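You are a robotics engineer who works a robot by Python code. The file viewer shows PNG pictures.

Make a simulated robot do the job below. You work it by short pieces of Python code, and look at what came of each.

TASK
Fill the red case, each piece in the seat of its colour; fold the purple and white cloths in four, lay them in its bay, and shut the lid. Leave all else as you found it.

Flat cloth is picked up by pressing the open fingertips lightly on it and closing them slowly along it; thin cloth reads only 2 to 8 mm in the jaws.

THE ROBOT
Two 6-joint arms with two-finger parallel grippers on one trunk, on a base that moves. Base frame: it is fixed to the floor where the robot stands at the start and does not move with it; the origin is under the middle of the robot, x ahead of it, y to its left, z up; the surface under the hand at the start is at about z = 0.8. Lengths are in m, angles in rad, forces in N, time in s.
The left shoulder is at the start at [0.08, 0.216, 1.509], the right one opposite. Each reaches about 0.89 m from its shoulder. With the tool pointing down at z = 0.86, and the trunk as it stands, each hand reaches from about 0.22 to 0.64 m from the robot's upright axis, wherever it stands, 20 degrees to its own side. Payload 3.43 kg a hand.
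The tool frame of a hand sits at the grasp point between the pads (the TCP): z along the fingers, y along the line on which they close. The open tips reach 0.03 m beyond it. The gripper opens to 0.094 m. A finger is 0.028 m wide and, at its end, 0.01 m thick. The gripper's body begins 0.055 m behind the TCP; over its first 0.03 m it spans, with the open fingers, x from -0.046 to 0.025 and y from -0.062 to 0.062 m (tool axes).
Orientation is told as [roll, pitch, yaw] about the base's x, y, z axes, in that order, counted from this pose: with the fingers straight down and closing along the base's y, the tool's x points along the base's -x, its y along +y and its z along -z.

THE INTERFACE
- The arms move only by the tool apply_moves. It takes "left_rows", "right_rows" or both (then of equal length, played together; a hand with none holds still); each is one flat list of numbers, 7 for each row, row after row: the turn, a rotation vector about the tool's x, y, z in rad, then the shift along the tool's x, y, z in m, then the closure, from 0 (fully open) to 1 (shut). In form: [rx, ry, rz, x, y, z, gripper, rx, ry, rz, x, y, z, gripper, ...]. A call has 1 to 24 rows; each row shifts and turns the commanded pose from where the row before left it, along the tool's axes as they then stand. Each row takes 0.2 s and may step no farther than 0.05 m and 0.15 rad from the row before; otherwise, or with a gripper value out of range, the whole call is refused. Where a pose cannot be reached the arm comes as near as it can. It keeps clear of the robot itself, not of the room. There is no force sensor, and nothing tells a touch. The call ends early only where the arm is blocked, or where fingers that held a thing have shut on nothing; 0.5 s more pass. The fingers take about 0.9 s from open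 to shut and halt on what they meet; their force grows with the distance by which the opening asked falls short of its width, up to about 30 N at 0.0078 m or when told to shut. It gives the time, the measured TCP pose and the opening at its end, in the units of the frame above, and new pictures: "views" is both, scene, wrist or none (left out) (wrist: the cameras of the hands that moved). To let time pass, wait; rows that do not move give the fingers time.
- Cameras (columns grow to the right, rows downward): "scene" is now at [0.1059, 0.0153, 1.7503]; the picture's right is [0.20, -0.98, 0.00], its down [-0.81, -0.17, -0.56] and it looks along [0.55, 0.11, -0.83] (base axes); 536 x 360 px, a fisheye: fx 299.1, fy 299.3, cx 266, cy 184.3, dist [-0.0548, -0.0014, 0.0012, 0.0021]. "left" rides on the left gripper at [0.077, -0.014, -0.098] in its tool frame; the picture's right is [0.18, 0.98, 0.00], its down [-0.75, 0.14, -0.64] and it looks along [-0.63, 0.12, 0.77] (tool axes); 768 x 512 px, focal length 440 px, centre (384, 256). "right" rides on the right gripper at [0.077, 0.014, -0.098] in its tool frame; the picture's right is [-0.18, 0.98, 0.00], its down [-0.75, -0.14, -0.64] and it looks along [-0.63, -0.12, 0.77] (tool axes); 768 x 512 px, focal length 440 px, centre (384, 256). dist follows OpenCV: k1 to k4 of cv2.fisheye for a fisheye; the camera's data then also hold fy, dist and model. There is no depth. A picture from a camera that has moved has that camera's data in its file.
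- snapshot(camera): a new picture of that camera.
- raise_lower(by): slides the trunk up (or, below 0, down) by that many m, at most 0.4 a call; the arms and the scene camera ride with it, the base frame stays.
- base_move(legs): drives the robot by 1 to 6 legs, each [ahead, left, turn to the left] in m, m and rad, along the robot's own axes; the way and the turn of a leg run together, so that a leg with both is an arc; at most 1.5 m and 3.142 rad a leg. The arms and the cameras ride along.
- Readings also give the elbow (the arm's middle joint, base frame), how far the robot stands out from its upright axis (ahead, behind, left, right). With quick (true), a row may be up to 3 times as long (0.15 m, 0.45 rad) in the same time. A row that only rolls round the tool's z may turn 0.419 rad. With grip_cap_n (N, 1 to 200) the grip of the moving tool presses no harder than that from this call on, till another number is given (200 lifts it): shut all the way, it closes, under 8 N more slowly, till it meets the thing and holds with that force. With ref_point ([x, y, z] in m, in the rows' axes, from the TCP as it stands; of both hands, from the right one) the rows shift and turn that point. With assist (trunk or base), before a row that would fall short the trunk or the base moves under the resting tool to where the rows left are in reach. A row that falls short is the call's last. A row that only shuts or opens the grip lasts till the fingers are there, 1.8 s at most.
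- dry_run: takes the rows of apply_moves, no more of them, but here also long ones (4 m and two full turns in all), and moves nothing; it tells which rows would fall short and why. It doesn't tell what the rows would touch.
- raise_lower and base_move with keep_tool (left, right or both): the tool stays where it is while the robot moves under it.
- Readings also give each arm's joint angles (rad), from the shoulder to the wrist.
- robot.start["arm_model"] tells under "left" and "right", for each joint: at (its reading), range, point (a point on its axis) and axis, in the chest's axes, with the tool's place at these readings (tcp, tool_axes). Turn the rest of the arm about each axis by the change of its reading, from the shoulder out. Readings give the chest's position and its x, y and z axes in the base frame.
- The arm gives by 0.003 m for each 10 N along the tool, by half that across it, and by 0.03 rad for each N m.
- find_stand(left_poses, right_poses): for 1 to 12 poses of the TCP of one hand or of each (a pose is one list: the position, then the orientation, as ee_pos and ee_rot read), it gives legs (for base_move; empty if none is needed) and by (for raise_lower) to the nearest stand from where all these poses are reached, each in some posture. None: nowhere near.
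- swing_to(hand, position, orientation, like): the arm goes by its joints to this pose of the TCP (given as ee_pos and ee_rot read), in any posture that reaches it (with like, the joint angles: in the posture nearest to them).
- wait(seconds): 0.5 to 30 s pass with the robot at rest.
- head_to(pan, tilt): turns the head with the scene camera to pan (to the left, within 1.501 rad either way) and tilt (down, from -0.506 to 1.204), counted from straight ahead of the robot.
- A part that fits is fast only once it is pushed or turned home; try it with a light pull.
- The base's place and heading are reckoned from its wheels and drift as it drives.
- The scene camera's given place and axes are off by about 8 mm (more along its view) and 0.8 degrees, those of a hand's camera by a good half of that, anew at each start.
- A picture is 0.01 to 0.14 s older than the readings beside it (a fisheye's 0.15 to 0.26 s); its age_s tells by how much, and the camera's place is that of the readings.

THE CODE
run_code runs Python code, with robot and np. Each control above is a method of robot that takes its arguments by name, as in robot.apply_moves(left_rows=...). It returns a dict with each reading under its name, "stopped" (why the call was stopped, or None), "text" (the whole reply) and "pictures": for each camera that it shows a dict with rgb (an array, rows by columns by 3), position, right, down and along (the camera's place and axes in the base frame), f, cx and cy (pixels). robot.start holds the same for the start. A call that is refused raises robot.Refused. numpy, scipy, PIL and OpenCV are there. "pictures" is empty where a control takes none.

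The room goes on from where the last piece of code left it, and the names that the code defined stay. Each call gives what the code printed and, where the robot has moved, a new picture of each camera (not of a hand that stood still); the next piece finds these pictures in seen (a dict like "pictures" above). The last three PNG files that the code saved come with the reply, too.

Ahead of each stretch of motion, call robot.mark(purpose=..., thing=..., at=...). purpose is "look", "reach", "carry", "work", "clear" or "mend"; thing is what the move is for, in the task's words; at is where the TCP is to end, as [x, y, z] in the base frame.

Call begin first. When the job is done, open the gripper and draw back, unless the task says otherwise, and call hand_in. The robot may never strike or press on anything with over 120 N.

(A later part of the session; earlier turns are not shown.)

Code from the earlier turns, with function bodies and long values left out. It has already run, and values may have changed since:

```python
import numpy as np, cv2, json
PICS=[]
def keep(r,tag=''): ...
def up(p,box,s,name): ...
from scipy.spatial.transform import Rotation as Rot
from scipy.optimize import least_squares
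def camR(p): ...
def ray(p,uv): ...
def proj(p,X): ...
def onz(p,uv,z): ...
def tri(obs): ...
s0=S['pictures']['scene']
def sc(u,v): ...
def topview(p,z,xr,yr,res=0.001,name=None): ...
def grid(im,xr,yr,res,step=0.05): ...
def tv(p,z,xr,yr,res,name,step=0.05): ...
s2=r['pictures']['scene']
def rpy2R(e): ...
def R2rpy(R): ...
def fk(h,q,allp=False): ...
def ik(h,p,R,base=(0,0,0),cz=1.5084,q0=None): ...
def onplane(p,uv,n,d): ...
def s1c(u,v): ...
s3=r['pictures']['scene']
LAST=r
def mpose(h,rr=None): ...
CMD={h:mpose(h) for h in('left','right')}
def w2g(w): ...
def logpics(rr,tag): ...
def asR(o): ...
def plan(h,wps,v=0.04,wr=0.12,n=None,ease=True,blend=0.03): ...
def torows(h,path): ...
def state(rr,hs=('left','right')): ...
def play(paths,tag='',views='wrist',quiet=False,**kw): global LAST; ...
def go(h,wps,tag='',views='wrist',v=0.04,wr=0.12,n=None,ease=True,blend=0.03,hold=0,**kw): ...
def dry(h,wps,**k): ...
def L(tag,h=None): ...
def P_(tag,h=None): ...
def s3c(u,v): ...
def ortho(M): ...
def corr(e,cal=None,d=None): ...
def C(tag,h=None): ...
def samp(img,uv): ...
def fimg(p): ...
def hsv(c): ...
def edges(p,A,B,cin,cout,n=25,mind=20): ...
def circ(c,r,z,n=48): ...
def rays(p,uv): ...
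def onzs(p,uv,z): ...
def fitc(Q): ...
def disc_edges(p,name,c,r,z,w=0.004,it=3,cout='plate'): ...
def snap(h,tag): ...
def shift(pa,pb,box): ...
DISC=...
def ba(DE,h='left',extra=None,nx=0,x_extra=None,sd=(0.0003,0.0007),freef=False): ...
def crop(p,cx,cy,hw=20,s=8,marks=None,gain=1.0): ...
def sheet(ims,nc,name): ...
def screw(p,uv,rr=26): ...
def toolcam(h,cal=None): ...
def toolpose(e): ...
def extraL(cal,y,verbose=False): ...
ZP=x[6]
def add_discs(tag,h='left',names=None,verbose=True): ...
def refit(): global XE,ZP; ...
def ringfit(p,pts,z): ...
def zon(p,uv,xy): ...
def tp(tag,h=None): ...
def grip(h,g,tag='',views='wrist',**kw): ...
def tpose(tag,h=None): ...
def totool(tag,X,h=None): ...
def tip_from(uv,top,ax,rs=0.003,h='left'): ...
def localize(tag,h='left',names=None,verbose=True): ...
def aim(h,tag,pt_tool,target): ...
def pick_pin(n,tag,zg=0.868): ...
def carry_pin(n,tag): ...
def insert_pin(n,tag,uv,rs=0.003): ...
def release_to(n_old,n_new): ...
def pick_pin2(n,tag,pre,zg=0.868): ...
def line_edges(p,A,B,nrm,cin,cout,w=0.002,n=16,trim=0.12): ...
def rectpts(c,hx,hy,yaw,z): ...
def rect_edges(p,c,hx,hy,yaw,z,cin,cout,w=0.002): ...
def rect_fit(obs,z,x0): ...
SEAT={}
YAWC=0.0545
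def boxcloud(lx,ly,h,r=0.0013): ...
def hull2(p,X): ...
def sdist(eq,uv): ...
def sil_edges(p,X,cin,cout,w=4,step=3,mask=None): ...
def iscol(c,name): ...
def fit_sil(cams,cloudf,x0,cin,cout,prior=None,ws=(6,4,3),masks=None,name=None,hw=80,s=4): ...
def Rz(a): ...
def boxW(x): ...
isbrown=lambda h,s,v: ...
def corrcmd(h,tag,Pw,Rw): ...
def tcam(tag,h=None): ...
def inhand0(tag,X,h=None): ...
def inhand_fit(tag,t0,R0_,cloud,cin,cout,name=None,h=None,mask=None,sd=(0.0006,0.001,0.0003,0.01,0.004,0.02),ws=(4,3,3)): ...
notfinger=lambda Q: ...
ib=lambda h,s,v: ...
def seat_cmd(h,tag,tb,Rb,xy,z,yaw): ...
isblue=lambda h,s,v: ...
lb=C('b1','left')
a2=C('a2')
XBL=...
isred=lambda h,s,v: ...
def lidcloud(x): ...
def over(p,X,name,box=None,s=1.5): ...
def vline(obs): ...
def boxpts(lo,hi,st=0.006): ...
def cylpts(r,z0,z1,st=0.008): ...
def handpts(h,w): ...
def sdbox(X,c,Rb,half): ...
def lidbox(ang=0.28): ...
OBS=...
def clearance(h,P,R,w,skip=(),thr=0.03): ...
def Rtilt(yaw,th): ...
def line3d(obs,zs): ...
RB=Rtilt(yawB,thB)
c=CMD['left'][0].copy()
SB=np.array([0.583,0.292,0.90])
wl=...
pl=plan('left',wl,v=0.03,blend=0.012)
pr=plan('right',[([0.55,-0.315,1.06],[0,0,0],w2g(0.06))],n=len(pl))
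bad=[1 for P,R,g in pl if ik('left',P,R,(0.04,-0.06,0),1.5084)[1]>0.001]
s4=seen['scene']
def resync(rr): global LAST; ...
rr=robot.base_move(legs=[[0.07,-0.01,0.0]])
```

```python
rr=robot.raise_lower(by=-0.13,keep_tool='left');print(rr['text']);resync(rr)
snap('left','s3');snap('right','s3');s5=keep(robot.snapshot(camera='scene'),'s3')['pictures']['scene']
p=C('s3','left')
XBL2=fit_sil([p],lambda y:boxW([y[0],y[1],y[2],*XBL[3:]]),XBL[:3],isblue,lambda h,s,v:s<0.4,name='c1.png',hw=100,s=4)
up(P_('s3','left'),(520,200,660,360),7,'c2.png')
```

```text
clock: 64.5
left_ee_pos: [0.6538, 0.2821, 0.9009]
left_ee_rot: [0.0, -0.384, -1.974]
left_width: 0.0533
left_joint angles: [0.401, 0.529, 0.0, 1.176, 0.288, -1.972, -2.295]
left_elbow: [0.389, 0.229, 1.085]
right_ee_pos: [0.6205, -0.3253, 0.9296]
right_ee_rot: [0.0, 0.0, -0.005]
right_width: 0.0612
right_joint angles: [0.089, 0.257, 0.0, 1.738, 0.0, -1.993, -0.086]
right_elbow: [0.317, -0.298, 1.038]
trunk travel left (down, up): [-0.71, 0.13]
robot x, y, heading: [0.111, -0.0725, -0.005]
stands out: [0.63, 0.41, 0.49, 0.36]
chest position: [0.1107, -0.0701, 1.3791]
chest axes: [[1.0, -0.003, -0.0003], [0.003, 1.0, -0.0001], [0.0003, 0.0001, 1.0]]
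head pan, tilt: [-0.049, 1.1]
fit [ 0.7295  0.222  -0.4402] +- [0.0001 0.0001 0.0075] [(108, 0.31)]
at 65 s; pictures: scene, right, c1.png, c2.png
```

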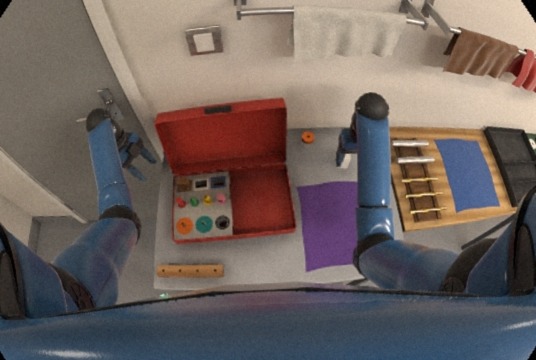

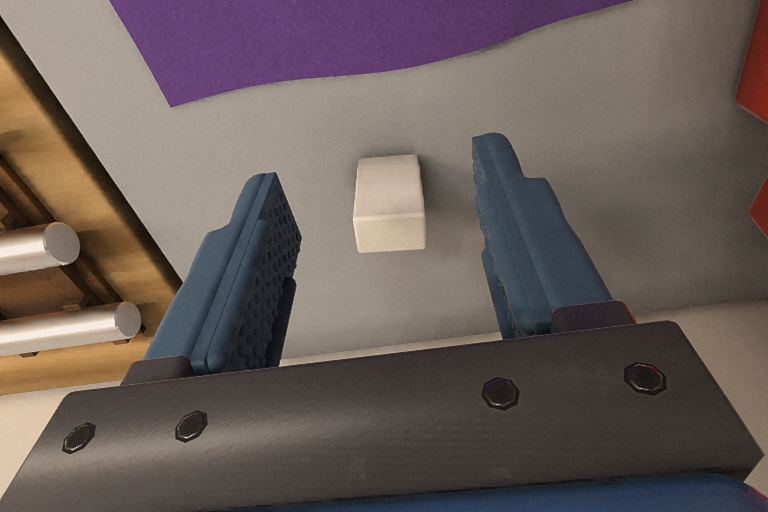

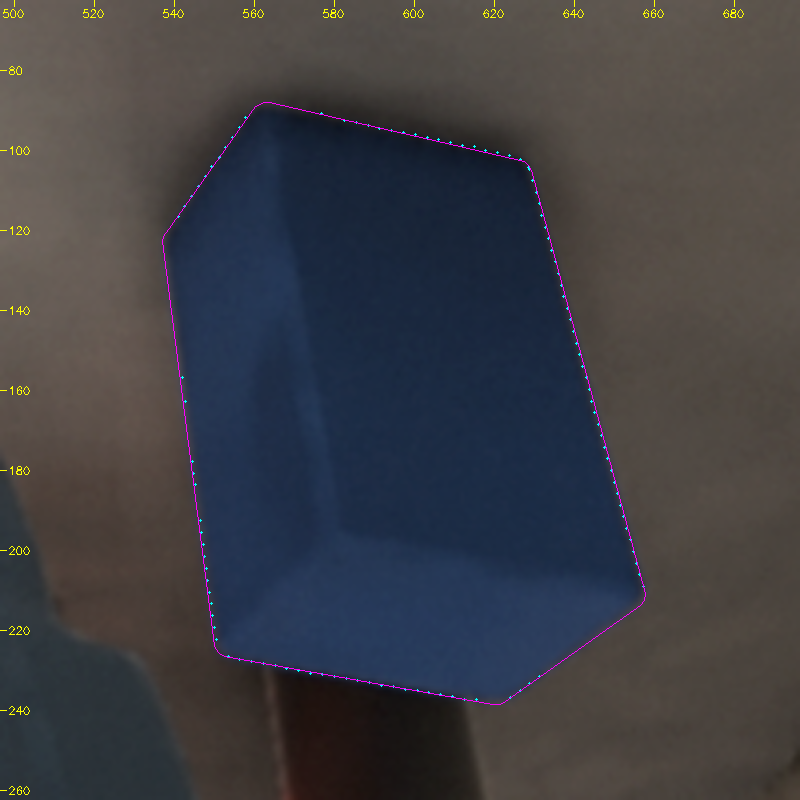

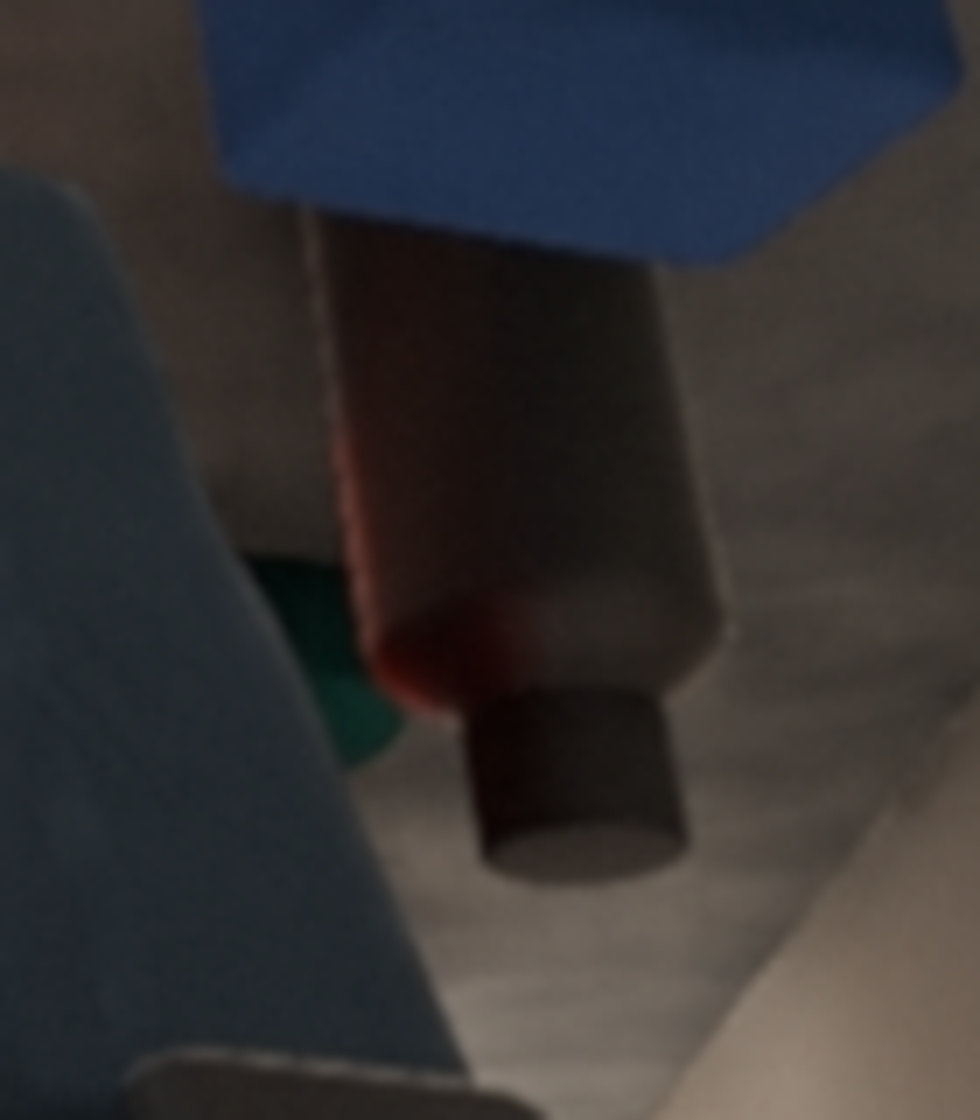

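```python
s1l=C('s1','left');s3l=C('s3','left')
XBL=fit_sil([lb,a2,C('n4'),s1l,s3l],boxW,XBL,isblue,lambda h,s,v:(s<0.4)&(v>0.15),prior=lambda y:np.array([(y[6]-0.7997)/0.0003,(y[3]-0.0336)/0.0004,(y[4]-0.022)/0.0004]))
capA=(600+490/3.5-.36,60+930/3.5-.36);capB=(520+586/7-.43,200+853/7-.43)
bt=tri([(s1l,capA),(s3l,capB)]);print('cap top',bt)
print('base near',onz(s1l,(600+400/3.5,60+537/3.5),0.8))
b=bt[0];dep=(b-s3l['position'])@s3l['along'];print('cap dia',208/7*dep/439.7)
sh=(520+548/7,200+645/7);print('shoulder',zon(s3l,sh,b[:2]),'dia',360/7*(np.array([*b[:2],0.85])-s3l['position'])@s3l['along']/439.7)
print('teal near-bottom',onz(s3l,(520+290/7,200+555/7),0.8),'top edge',[onz(s3l,(520+400/7,200+720/7),z) for z in(0.815,0.82)])
up(P_('s2','left'),(520,230,640,340),8,'c2.png')
up(s5,(140,70,400,290),5,'s1.png')
```

```text
fit [ 0.7296  0.222  -0.4237  0.0335  0.0216  0.0601  0.7993] +- [0.     0.     0.003  0.0001 0.0001 0.0001 0.0001] [(29, 0.31), (38, 0.16), (26, 0.2), (53, 0.22), (106, 0.13)]
cap top (array([0.7456, 0.1265, 0.8674]), array([0.0003, 0.0003]))
base near [0.7466 0.1365 0.8   ]
cap dia 0.016918732646765345
shoulder (np.float64(0.8496524605595867), np.float64(2.1315539201978594e-05)) dia 0.030239383717147024
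teal near-bottom [0.74   0.0394 0.8   ] top edge [array([0.7519, 0.0249, 0.815 ]), array([0.7496, 0.0373, 0.82  ])]
at 65 s; pictures: c2.png, s1.png
```

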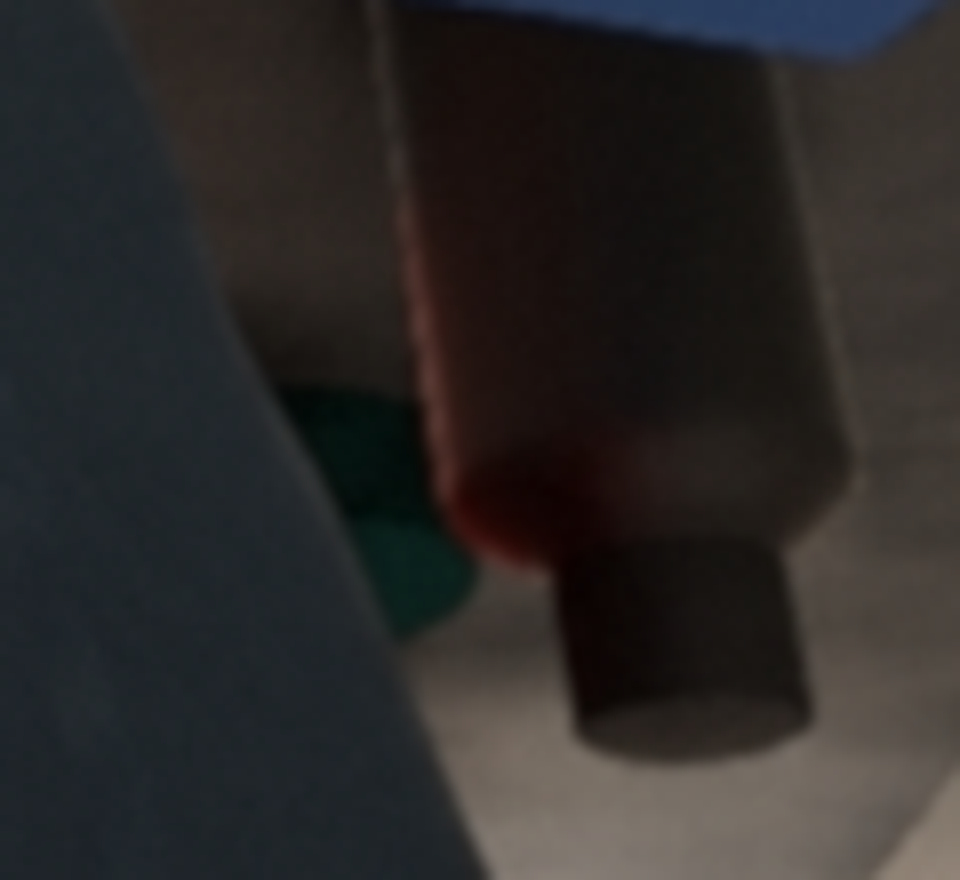

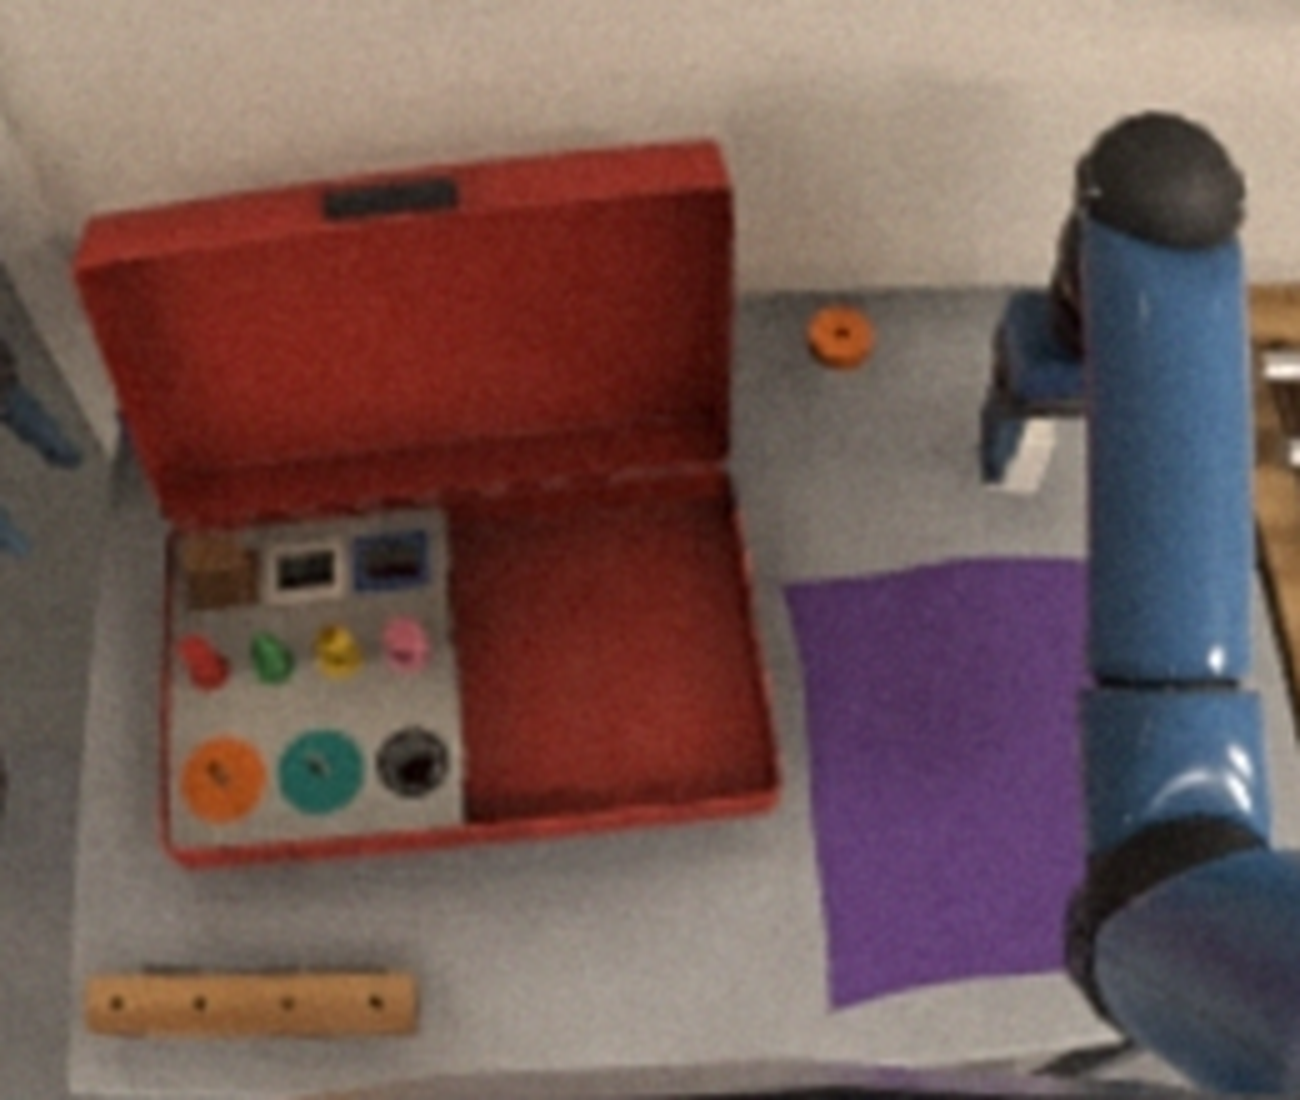

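```python
def stand(): 
    c=LAST['chest position'];return (c[0],c[1],np.arctan2(LAST['chest axes'][1][0],LAST['chest axes'][0][0])),c[2]
def armpts(h,q,base,cz):
    P,R,pts=fk(h,q,True);T=lambda X:Rz(base[2])@X+[base[0],base[1],cz]
    return T(pts[1]),T(pts[3]),T(pts[4]),T(pts[5])
def check(h,path,skip=(),thr=0.02,every=1,extra=None,st=None):
    base,cz=st or stand();q=np.array(LAST[h+'_joint angles'])
    for i,(P,R,g) in enumerate(path):
        q,e=ik(h,P,R,base,cz,q)
        if i%every and i!=len(path)-1 and e<0.001: continue
        cl=clearance(h,P,R,0.094*(1-g),skip,thr);sh,el,f0,wr=armpts(h,q,base,cz)
        t=np.linspace(0,1,20)[:,None];F=np.vstack([el*(1-t)+f0*t,f0*(1-t)+wr*t]);rad=np.r_[np.full(20,0.055),np.linspace(0.048,0.038,20)]
        for on,o in OBS.items():
            if on in skip: continue
            d=(sdbox(F,*o)-rad).min()
            if d<thr: cl['fore/'+on]=round(d*1000)
        if extra is not None:
            X=extra@R.T+P
            for on,o in OBS.items():
                d=sdbox(X,*o).min()
                if d<thr and on not in skip: cl['load/'+on]=round(d*1000)
        print(i,np.round(P,3),'ERR %.3f'%e if e>0.0007 else '',np.round(q[[0,1,3,4,5,6]],2),cl)
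yawB=XBL[2]-np.pi/2;thB=np.radians(22);RB=Rtilt(yawB,thB);uB=-np.array([np.cos(yawB),np.sin(yawB),0])
PB=np.array([XBL[0],XBL[1],0.849])+uB*0.003-0.018*RB[:,2]
Pc,Rc=corrcmd('left','s3',PB,RB);print(PB,Pc)
wl=[(Pc+[-0.02,0.022,0.04],Rc,w2g(0.054)),(Pc+[0,0.004,0.034],Rc)]
check('left',plan('left',wl+[(Pc,Rc)],v=0.02,blend=0.008))
```

```text
[0.7336 0.2309 0.8657] [0.7342 0.2301 0.8658]
0 [0.663 0.277 0.902]  [ 0.38  0.56  1.13  0.29 -1.95 -2.29] {}
1 [0.681 0.269 0.903]  [ 0.35  0.61  1.05  0.29 -1.92 -2.28] {}
2 [0.698 0.26  0.905]  [ 0.33  0.66  0.96  0.29 -1.88 -2.27] {'body/lid': 16}
3 [0.715 0.251 0.905]  [ 0.3   0.72  0.86  0.29 -1.83 -2.26] {'body/lid': 13}
4 [0.729 0.238 0.901]  [ 0.27  0.77  0.75  0.3  -1.77 -2.25] {'body/lid': 8, 'body/frame': 18, 'neck/lid': 18, 'neck/frame': 13, 'wrist/frame': 13, 'fore/frame': 14}
5 [0.734 0.233 0.887]  [ 0.26  0.81  0.63  0.3  -1.69 -2.26] {'finger/lid': 19, 'body/lid': 7, 'body/frame': 14, 'neck/lid': 14, 'neck/frame': 8, 'neck/door': 19, 'wrist/frame': 8, 'wrist/door': 15, 'cam/frame': 16, 'cam/door': 19, 'fore/frame': 9, 'fore/door': 16}
6 [0.734 0.231 0.873]  [ 0.26  0.83  0.53  0.29 -1.62 -2.28] {'finger/lid': 17, 'body/lid': 7, 'body/frame': 15, 'neck/lid': 14, 'neck/frame': 8, 'neck/door': 19, 'wrist/frame': 8, 'wrist/door': 16, 'cam/frame': 15, 'cam/door': 19, 'fore/frame': 9, 'fore/door': 16}
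7 [0.734 0.23  0.866]  [ 0.26  0.85  0.47  0.29 -1.58 -2.29] {'finger/lid': 17, 'body/lid': 7, 'body/frame': 15, 'neck/lid': 14, 'neck/frame': 8, 'neck/door': 19, 'wrist/frame': 8, 'wrist/door': 16, 'cam/frame': 15, 'cam/door': 19, 'fore/frame': 9, 'fore/door': 16}
at 65 s; pictures: none, as the robot has not moved
```

```python
sb2=[p for c,t,p in PICS if t=='b2'][-1]
SCN={'s0':s0,'s2':s2,'s3':s3,'s4':s4,'sb2':sb2,'s5':s5}
def blob(p,uv,name,rad):
    img=p['rgb'].astype(float);x0,y0=int(round(uv[0])),int(round(uv[1]));R_=int(rad*1.7)+2
    sub=img[y0-R_:y0+R_+1,x0-R_:x0+R_+1];ch=sub/sub.sum(2,keepdims=True)
    sc_={'orange':ch[...,0]-ch[...,2]-0.22,'teal':ch[...,1]-ch[...,0]-0.06}[name]
    yy,xx=np.mgrid[-R_:R_+1,-R_:R_+1];m=(sc_>0)&(np.hypot(xx,yy)<=R_)
    if name=='orange': m&=(ch[...,1]>0.235)
    from scipy.ndimage import binary_fill_holes,label
    m=binary_fill_holes(m);lab,n=label(m)
    if n==0: return None
    k=np.argmax([np.sum(lab==i+1) for i in range(n)])+1;m=lab==k
    return np.array([x0+xx[m].mean(),y0+yy[m].mean()])
ims=[]
for k,p in SCN.items():
    uv=proj(p,[0.78,0.40,1.0])[0];ims.append(crop(p,uv[0],uv[1],40,7,gain=1.4))
    print(k,p['position'],[(n,np.round(blob(p,proj(p,[*DISC[n][:2],ZP])[0],n,8)-proj(p,[*DISC[n][:2],ZP])[0],1)) for n in('orange','teal')])
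sheet(ims,3,'c1.png')
```

```text
s0 [0.1059 0.0153 1.7503] [('orange', array([ 3.4, -1.9])), ('teal', array([ 3.5, -2.1]))]
s2 [ 0.0982 -0.0034  1.7414] [('orange', array([ 2.9, -1. ])), ('teal', array([ 2.9, -1.3]))]
s3 [ 0.1377 -0.0627  1.7415] [('orange', array([ 3.5, -1.3])), ('teal', array([ 3.6, -1.7]))]
s4 [ 0.1381 -0.0639  1.7414] [('orange', array([ 3.8, -1.4])), ('teal', array([ 3.8, -1.8]))]
sb2 [ 0.2042 -0.073   1.7417] [('orange', array([ 3.6, -1.1])), ('teal', array([ 3.7, -1.2]))]
s5 [ 0.2087 -0.0738  1.6121] [('orange', array([ 3.9, -1.7])), ('teal', array([ 4. , -1.8]))]
at 65 s; pictures: c1.png
```

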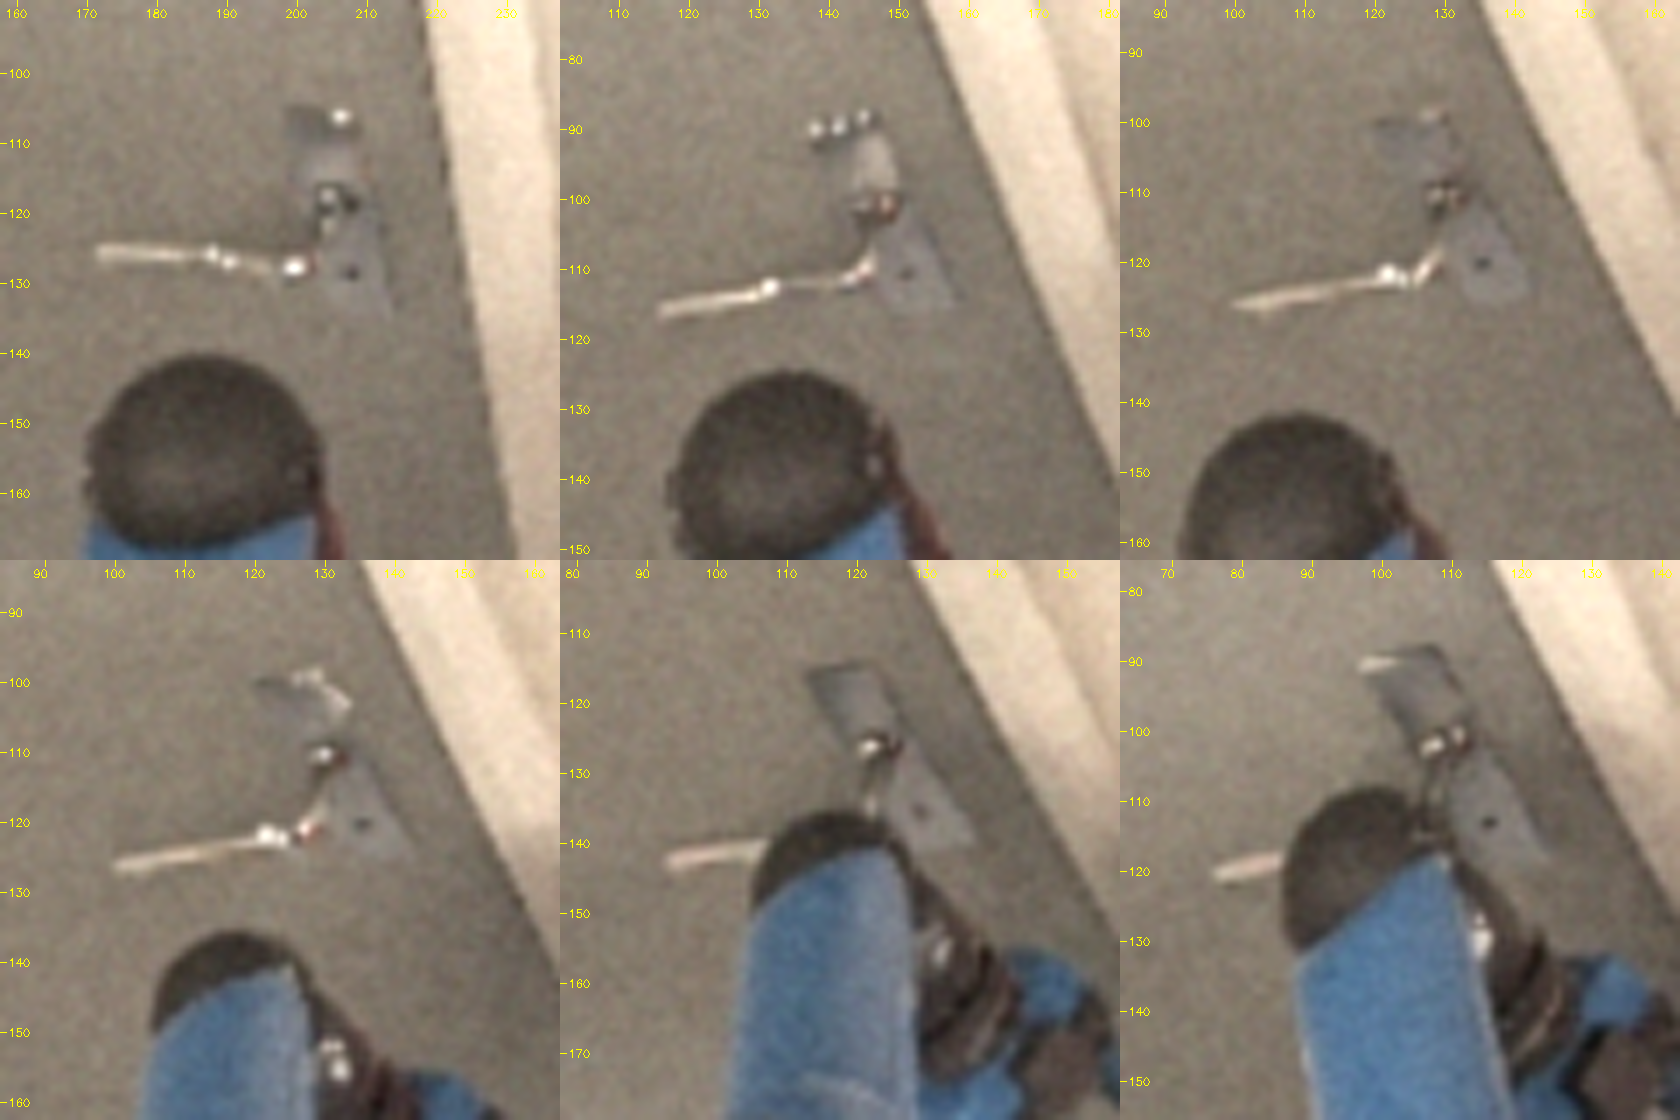

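```python
SCAL=np.zeros(6)
def SC_(p,c=None):
    c=SCAL if c is None else c
    R=ortho(camR(p));pos=np.array(p['position'])+R@c[:3];R=R@Rot.from_rotvec(c[3:]).as_matrix()
    q=dict(p);q.update(position=pos,right=R[:,0],down=R[:,1],along=R[:,2]);return q
def s5c(u,v): return (140+(u+.5)/5-.5,70+(v+.5)/5-.5)
known=[]
for k,p in SCN.items():
    for n in('orange','teal'): known.append((p,[*DISC[n][:2],ZP],blob(p,proj(p,[*DISC[n][:2],ZP])[0]+[3.5,-1.5],n,8)))
for uv,y in zip([(117,1002),(200,1002),(287,1003),(376,1002)],[0.2177,0.1676,0.1174,0.0674]): known.append((s5,[0.3541,y,0.8203],np.array(s5c(*uv))))
known+=[(s5,[0.3377,-0.1760,0.8],np.array(s5c(831,1010)))][:0]
unk={'key':{'s0':(208,128.5),'s2':(149.7,110.6),'s3':(135.3,120),'s4':(135.3,120.3),'sb2':(129,135.4),'s5':(115.3,113)},
'end':{'s0':(171.5,125.3),'s2':(114,116),'s3':(100,126),'s4':(100,126.3),'sb2':(93,142.5),'s5':(76.3,120.6)},
'wheel':{'s0':sc(705,347),'s2':(100+786.5/3.6-.5,40+334.5/3.6-.5),'s5':s5c(841,331)}}
X0={'key':[0.82,0.38,0.95],'end':[0.77,0.5,1.0],'wheel':[0.775,-0.235,0.817]}
def f(x):
    c=x[:6];r=[c[:3]/[0.006,0.006,0.009],c[3:]/0.01]
    for p,X,uv in known: r.append((proj(SC_(p,c),X)[0]-uv)/0.4)
    for i,(n,ob) in enumerate(unk.items()):
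        for k,uv in ob.items(): r.append((proj(SC_(SCN[k],c),x[6+3*i:9+3*i])[0]-uv)/0.5)
    r.append([(x[6]-0.82)/0.004,(x[14]-0.817)/0.003])
    return np.concatenate(r)
s=least_squares(f,np.r_[np.zeros(6),np.ravel(list(X0.values()))],x_scale=0.001);SCAL=s.x[:6];print(s.x[:6],s.x[6:].reshape(-1,3),np.sqrt((s.fun**2).mean()))
print('bend',onplane(SC_(s4),(127.5,121.5),[1,0,0],s.x[9]),'rose',onplane(SC_(s4),(130,110.5),[1,0,0],0.815))
print('frame edge',onplane(SC_(s5),(113.5,76),[1,0,0],0.815),onplane(SC_(s5),(143,131),[1,0,0],0.815))
print('wrist px',proj(SC_(s5),armpts('left',LAST['left_joint angles'],*stand())[3]))
```

```text
[-0.0019  0.0068 -0.0068  0.0011 -0.0077  0.0089] [[ 0.8233  0.3947  0.9655]
 [ 0.7883  0.5281  1.0005]
 [ 0.7794 -0.2344  0.8169]] 0.8461250862297477
bend [0.7883 0.4018 1.0039] rose [0.815  0.3872 1.031 ]
frame edge [0.815  0.3274 1.13  ] [0.815  0.3238 0.8633]
wrist px [[ 97.4298 122.018 ]]
at 65 s; pictures: none, as the robot has not moved
```

```python
robot.mark(purpose='reach',thing='blue block',at=list(map(float,PB)))
rr=go('left',wl,'u1',v=0.022,blend=0.008)
p=C('u1')
XBu=fit_sil([p],lambda y:boxW([y[0],y[1],y[2],*XBL[3:]]),XBL[:3],isblue,lambda h,s,v:(s<0.4)&(v>0.12),name='c1.png',hw=100,s=4)
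print(tpose('u1')[0])
```

```text
left pos [0.7338 0.2341 0.9001] rot [-0.003, -0.387, -1.997] w 0.0533 | meas-cmd mm [-0.4  0.   0.3] rot [-0.001  0.003 -0.002] q [0.272, 0.787, 0.0, 0.712, 0.297, -1.751, -2.25]
t 66.3 chest [0.1105, -0.07, 1.3792] stopped None
fit [ 0.7293  0.2223 -0.4195] +- [0.     0.0001 0.0064] [(116, 0.27)]
[0.7331 0.235  0.8999]
at 66 s; pictures: scene, left, c1.png
```

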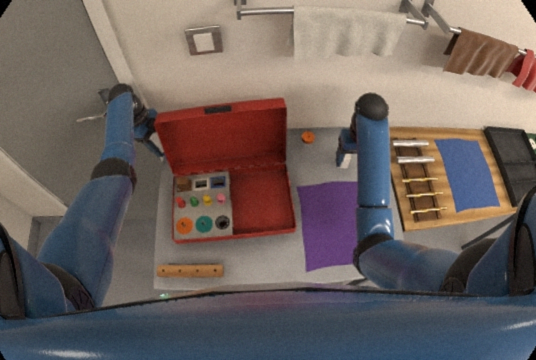

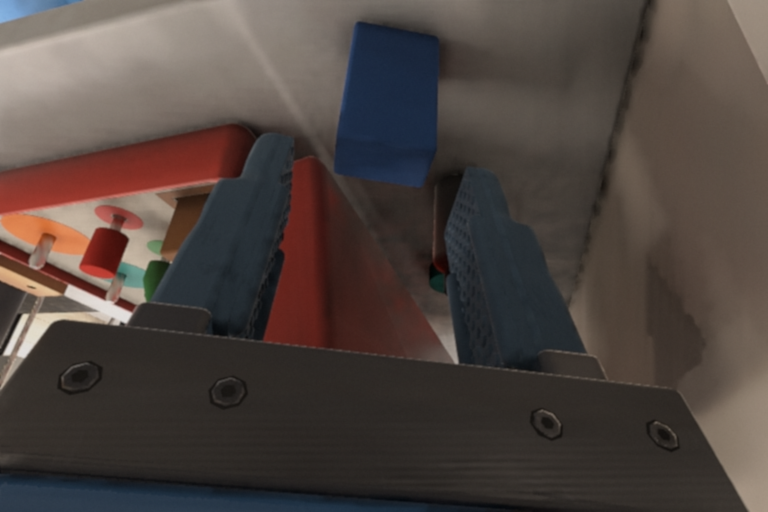

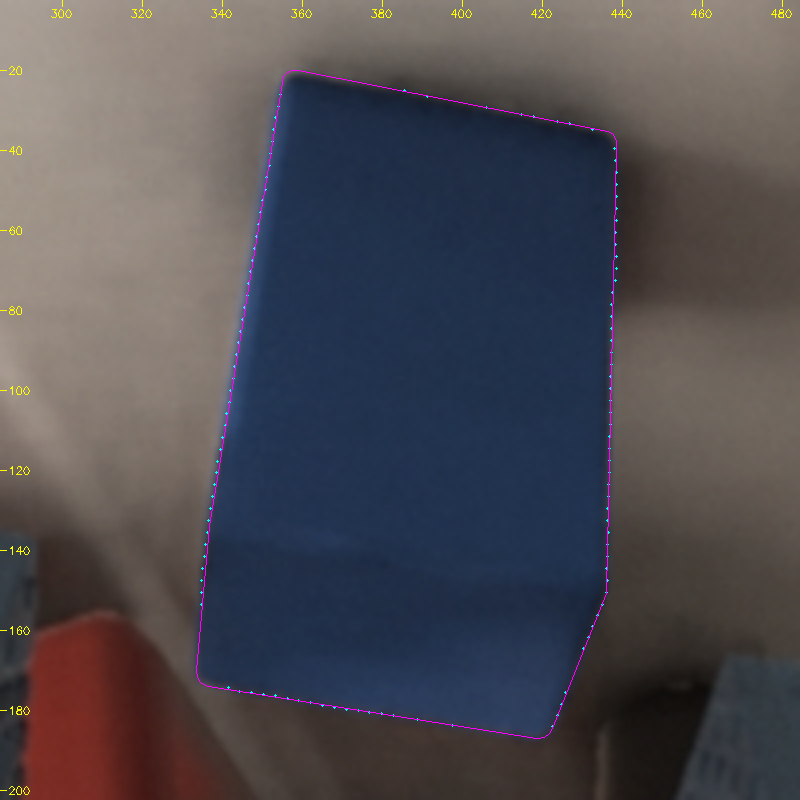

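```python
PBu=PB+[XBu[0]-XBL[0],XBu[1]-XBL[1],0];Pc,Rc=corrcmd('left','u1',PBu,RB)
go('left',[(Pc,Rc)],'u2',v=0.018)
XBu2=fit_sil([C('u2')],lambda y:boxW([y[0],y[1],y[2],*XBL[3:]]),XBu,isblue,lambda h,s,v:(s<0.4)&(v>0.1))
w=grip('left',1.0,'u3')['left_width']
t0,Rb0=inhand0('u2',np.array([*XBu2,*XBL[3:]]));BCb=boxcloud(*XBL[3:6])
tbl,Rbl=inhand_fit('u3',t0,Rb0,BCb,isblue,lambda h,s,v:(s<0.4)&((h<70)|(h>300)),name='c1.png',sd=(0.0006,0.0008,0.0005,0.005,0.004,0.008))
print(t0,tbl)
Rw=Rz(YAWC)@Rbl.T
if Rw[0,0]>0: Rw=Rz(YAWC+np.pi)@Rbl.T
print(R2rpy(Rw))
```

```text
left pos [0.7334 0.2305 0.865 ] rot [0.004, -0.386, -1.998] w 0.0533 | meas-cmd mm [-1.   0.3 -0.6] rot [-0.004  0.001 -0.004] q [0.269, 0.834, 0.0, 0.508, 0.297, -1.592, -2.295]
t 68.3 chest [0.1106, -0.0701, 1.3792] stopped None
fit [ 0.7296  0.2217 -0.3917] +- [0.0001 0.0001 0.0092] [(136, 0.63)]
left pos [0.7333 0.2305 0.8654] rot [0.004, -0.386, -1.991] w 0.0331 | meas-cmd mm [-1.1  0.3 -0.2] rot [-0.004  0.001  0.003] q [0.269, 0.831, 0.0, 0.517, 0.298, -1.595, -2.286]
t 69.3 chest [0.1106, -0.0702, 1.3792] stopped None
fit [ 0.0004 -0.0007 -0.0002 -0.0011  0.0003  0.0047] +- [0.0001 0.0001 0.0003 0.0038 0.0038 0.0071] [(55, 0.17)]
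[0.0154 0.0008 0.0647] [0.0158 0.0001 0.0645]
[ 0.0007 -0.3852 -1.5472]
at 69 s; pictures: scene, left, c1.png
```

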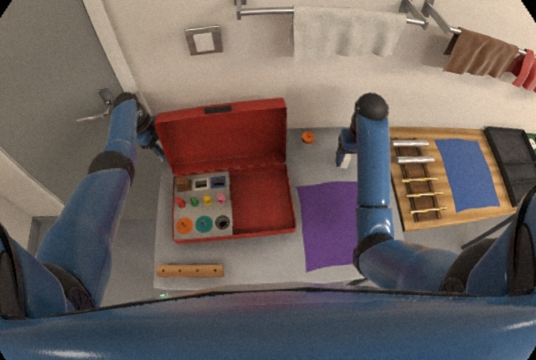

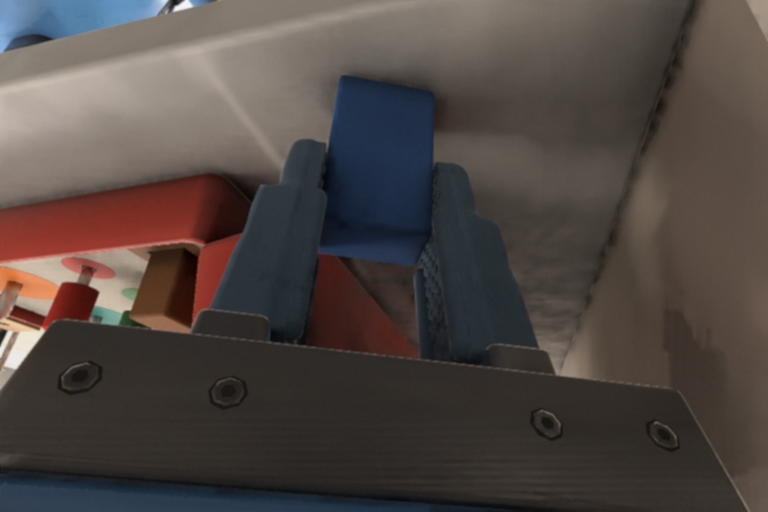

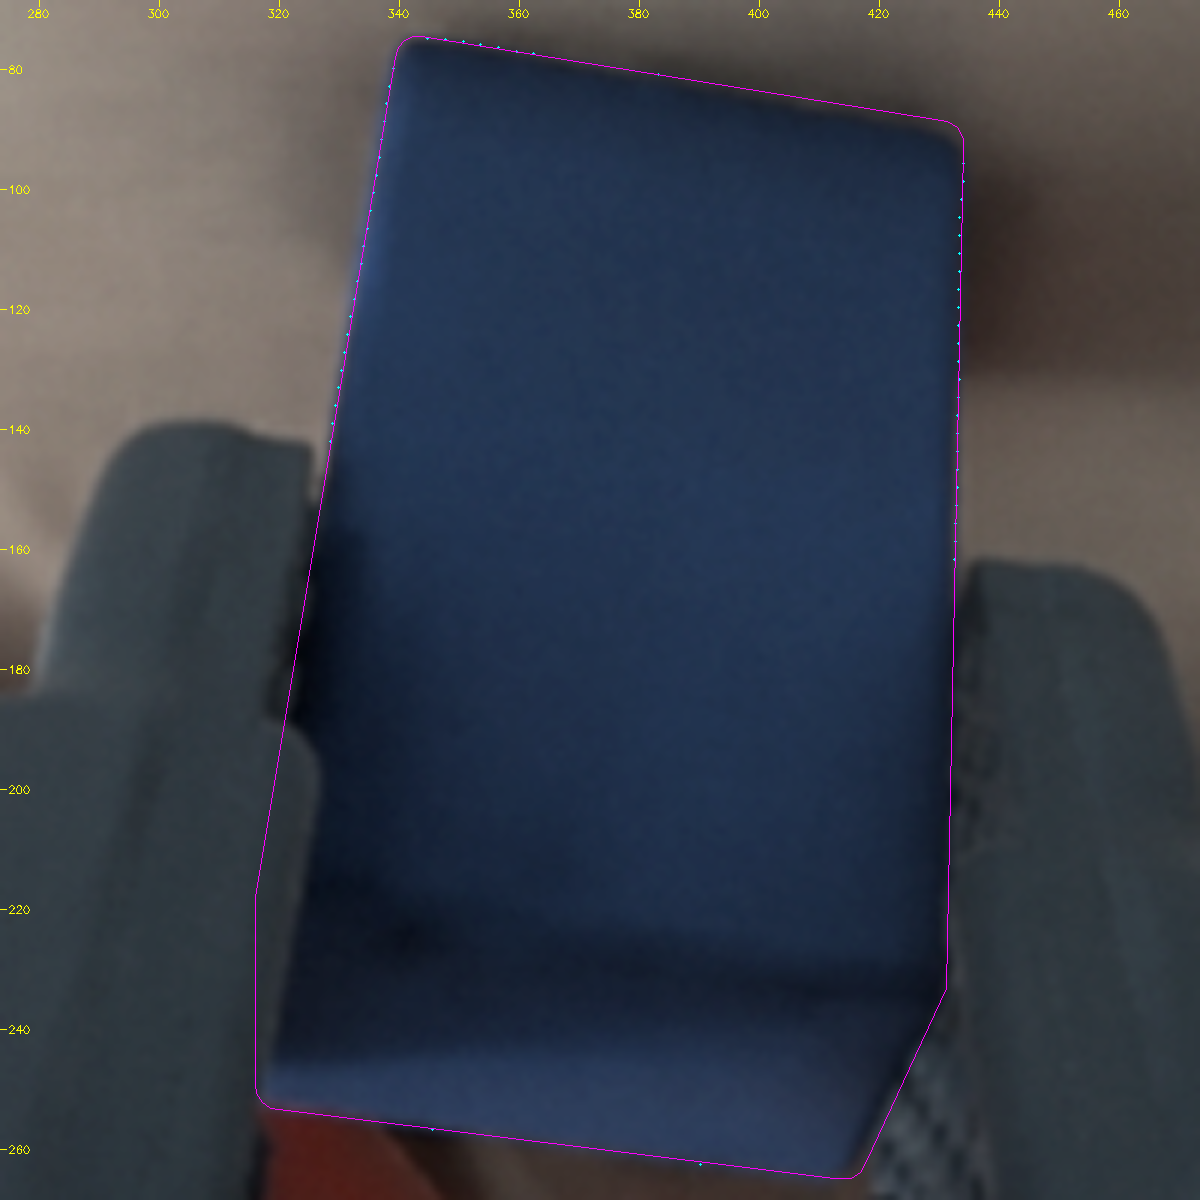

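```python
zb=Rbl[:,2].copy();zb[1]=0;zb/=np.linalg.norm(zb);xb=np.array([0,np.sign(Rbl[1,0]),0.]);Rbl=np.c_[xb,np.cross(zb,xb),zb]
Rw=Rz(YAWC+np.pi/2)@Rbl.T;print(R2rpy(Rw));th=-R2rpy(Rw)[1]
Ph=np.array([*SEAT['blue'][:2],ZP+0.008])-Rw@tbl;print(Ph)
c=CMD['left'][0].copy()
wl=[(c+[-0.002,0.004,0.012],None),([0.69,0.258,0.895],None),([0.625,0.255,0.925],Rtilt(-1.7,0.3)),([0.575,0.18,0.955],Rtilt(-0.8,0.33)),([0.59,0.07,0.955],Rw),(Ph+[0,0,0.03],Rw),(Ph,Rw)]
pl=plan('left',wl,v=0.033,wr=0.135,blend=0.012)
load=BCb[::7]@Rbl.T+tbl
check('left',pl,skip=('table',),extra=load)
print([round(float((load@R.T+P)[:,2].min()),3) for P,R,g in pl])
```

```text
[-0.     -0.3852  0.0545]
[0.6074 0.0584 0.9035]
0 [0.728 0.237 0.878]  [ 0.27  0.78  0.65  0.29 -1.68 -2.27] {'finger/lid': 18, 'body/lid': 8, 'neck/lid': 18, 'neck/frame': 15, 'wrist/frame': 16, 'fore/frame': 17}
1 [0.702 0.251 0.89 ]  [ 0.31  0.67  0.9   0.29 -1.82 -2.27] {'body/lid': 10}
2 [0.675 0.257 0.902]  [ 0.34  0.55  1.14  0.3  -1.92 -2.19] {'body/lid': 15}
3 [0.647 0.256 0.915]  [ 0.35  0.44  1.38  0.3  -1.99 -2.06] {'body/lid': 18}
4 [0.624 0.252 0.926] ERR 0.005 [ 0.36  0.35  1.55  0.3  -2.01 -1.92] {}
5 [0.616 0.242 0.93 ] ERR 0.004 [ 0.35  0.3   1.64  0.32 -2.01 -1.77] {}
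6 [0.609 0.231 0.935] ERR 0.001 [ 0.34  0.26  1.72  0.34 -2.01 -1.62] {}
7 [0.602 0.22  0.939]  [ 0.33  0.21  1.8   0.35 -1.99 -1.47] {}
8 [0.594 0.209 0.943]  [ 0.31  0.17  1.87  0.34 -1.98 -1.32] {}
9 [0.587 0.198 0.948]  [ 0.29  0.12  1.94  0.34 -1.95 -1.16] {}
10 [0.58  0.187 0.952]  [ 0.26  0.08  2.01  0.32 -1.93 -1.01] {}
11 [0.576 0.175 0.955]  [ 0.21  0.04  2.06  0.29 -1.9  -0.85] {}
12 [0.578 0.158 0.955]  [ 0.15  0.02  2.09  0.24 -1.85 -0.68] {}
13 [0.58  0.141 0.955]  [ 0.08  0.    2.11  0.19 -1.8  -0.51] {}
14 [0.583 0.124 0.955]  [ 0.01 -0.01  2.12  0.13 -1.77 -0.33] {}
15 [0.585 0.107 0.955]  [-0.07 -0.01  2.12  0.06 -1.74 -0.15] {}
16 [0.587 0.091 0.955]  [-0.15 -0.01  2.11 -0.02 -1.73  0.04] {}
17 [0.59  0.074 0.954]  [-0.23  0.    2.09 -0.09 -1.72  0.22] {}
18 [0.604 0.061 0.937]  [-0.26  0.03  2.   -0.12 -1.66  0.28] {}
19 [0.607 0.058 0.915]  [-0.27  0.02  1.94 -0.12 -1.59  0.29] {'load/case': 11}
20 [0.607 0.058 0.903]  [-0.27  0.01  1.91 -0.12 -1.56  0.3 ] {'load/case': 0}
[0.813, 0.824, 0.836, 0.848, 0.859, 0.863, 0.868, 0.872, 0.877, 0.881, 0.885, 0.888, 0.889, 0.889, 0.889, 0.889, 0.889, 0.889, 0.871, 0.849, 0.838]
at 69 s; pictures: none, as the robot has not moved
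```

```python
wl=[(c+[-0.002,0.004,0.012],None),([0.69,0.258,0.893],None),([0.625,0.255,0.92],Rtilt(-1.65,0.22)),([0.575,0.18,0.955],Rtilt(-0.8,0.28)),([0.59,0.07,0.955],Rw),(Ph+[0,0,0.03],Rw),(Ph,Rw)]
pl=plan('left',wl,v=0.033,wr=0.135,blend=0.012)
check('left',pl,skip=('table',),extra=load,every=3)
robot.mark(purpose='carry',thing='blue block',at=list(map(float,Ph+[0,0,-0.033])))
rr=play({'left':pl},'u4')
localize('u4')
p=C('u4');P,R=tpose('u4');print('bottom',P+R@tbl)
im=crop(p,385,170,110,5,gain=1.5,marks=np.vstack([hull2(toolcam('left'),BCb@Rbl.T+tbl)[0],proj(p,rectpts(SEAT['blue'][:2],0.019,0.0235,YAWC,ZP)),proj(p,rectpts(SEAT['blue'][:2],0.0118,0.0178,YAWC,ZP))]));sheet([im],1,'c1.png')
```

```text
0 [0.727 0.237 0.878]  [ 0.27  0.78  0.66  0.29 -1.68 -2.27] {'finger/lid': 18, 'body/lid': 9, 'neck/lid': 18, 'neck/frame': 16, 'wrist/frame': 16, 'fore/frame': 17}
3 [0.654 0.256 0.908]  [ 0.33  0.45  1.35  0.26 -1.95 -2.06] {'body/lid': 15}
6 [0.612 0.235 0.929]  [ 0.32  0.26  1.71  0.26 -2.   -1.64] {}
9 [0.588 0.2   0.946]  [ 0.26  0.14  1.93  0.27 -1.97 -1.17] {}
12 [0.578 0.159 0.955]  [ 0.14  0.04  2.07  0.21 -1.88 -0.69] {}
15 [0.585 0.108 0.955]  [-0.07 -0.    2.11  0.05 -1.76 -0.15] {}
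18 [0.603 0.061 0.937]  [-0.26  0.03  2.   -0.12 -1.67  0.28] {}
20 [0.607 0.058 0.903]  [-0.27  0.01  1.91 -0.12 -1.56  0.3 ] {'load/case': 0}
left pos [0.6064 0.058  0.9027] rot [0.002, -0.389, 0.051] w 0.0331 | meas-cmd mm [-1.  -0.4 -0.8] rot [ 0.002 -0.004 -0.003] q [-0.262, 0.005, 0.0, 1.92, -0.119, -1.553, 0.295]
t 73.9 chest [0.1104, -0.0701, 1.3792] stopped None
loc u4 {} [0. 0. 0. 0. 0. 0.]
bottom [0.6158 0.0597 0.837 ]
at 74 s; pictures: scene, left, c1.png
```

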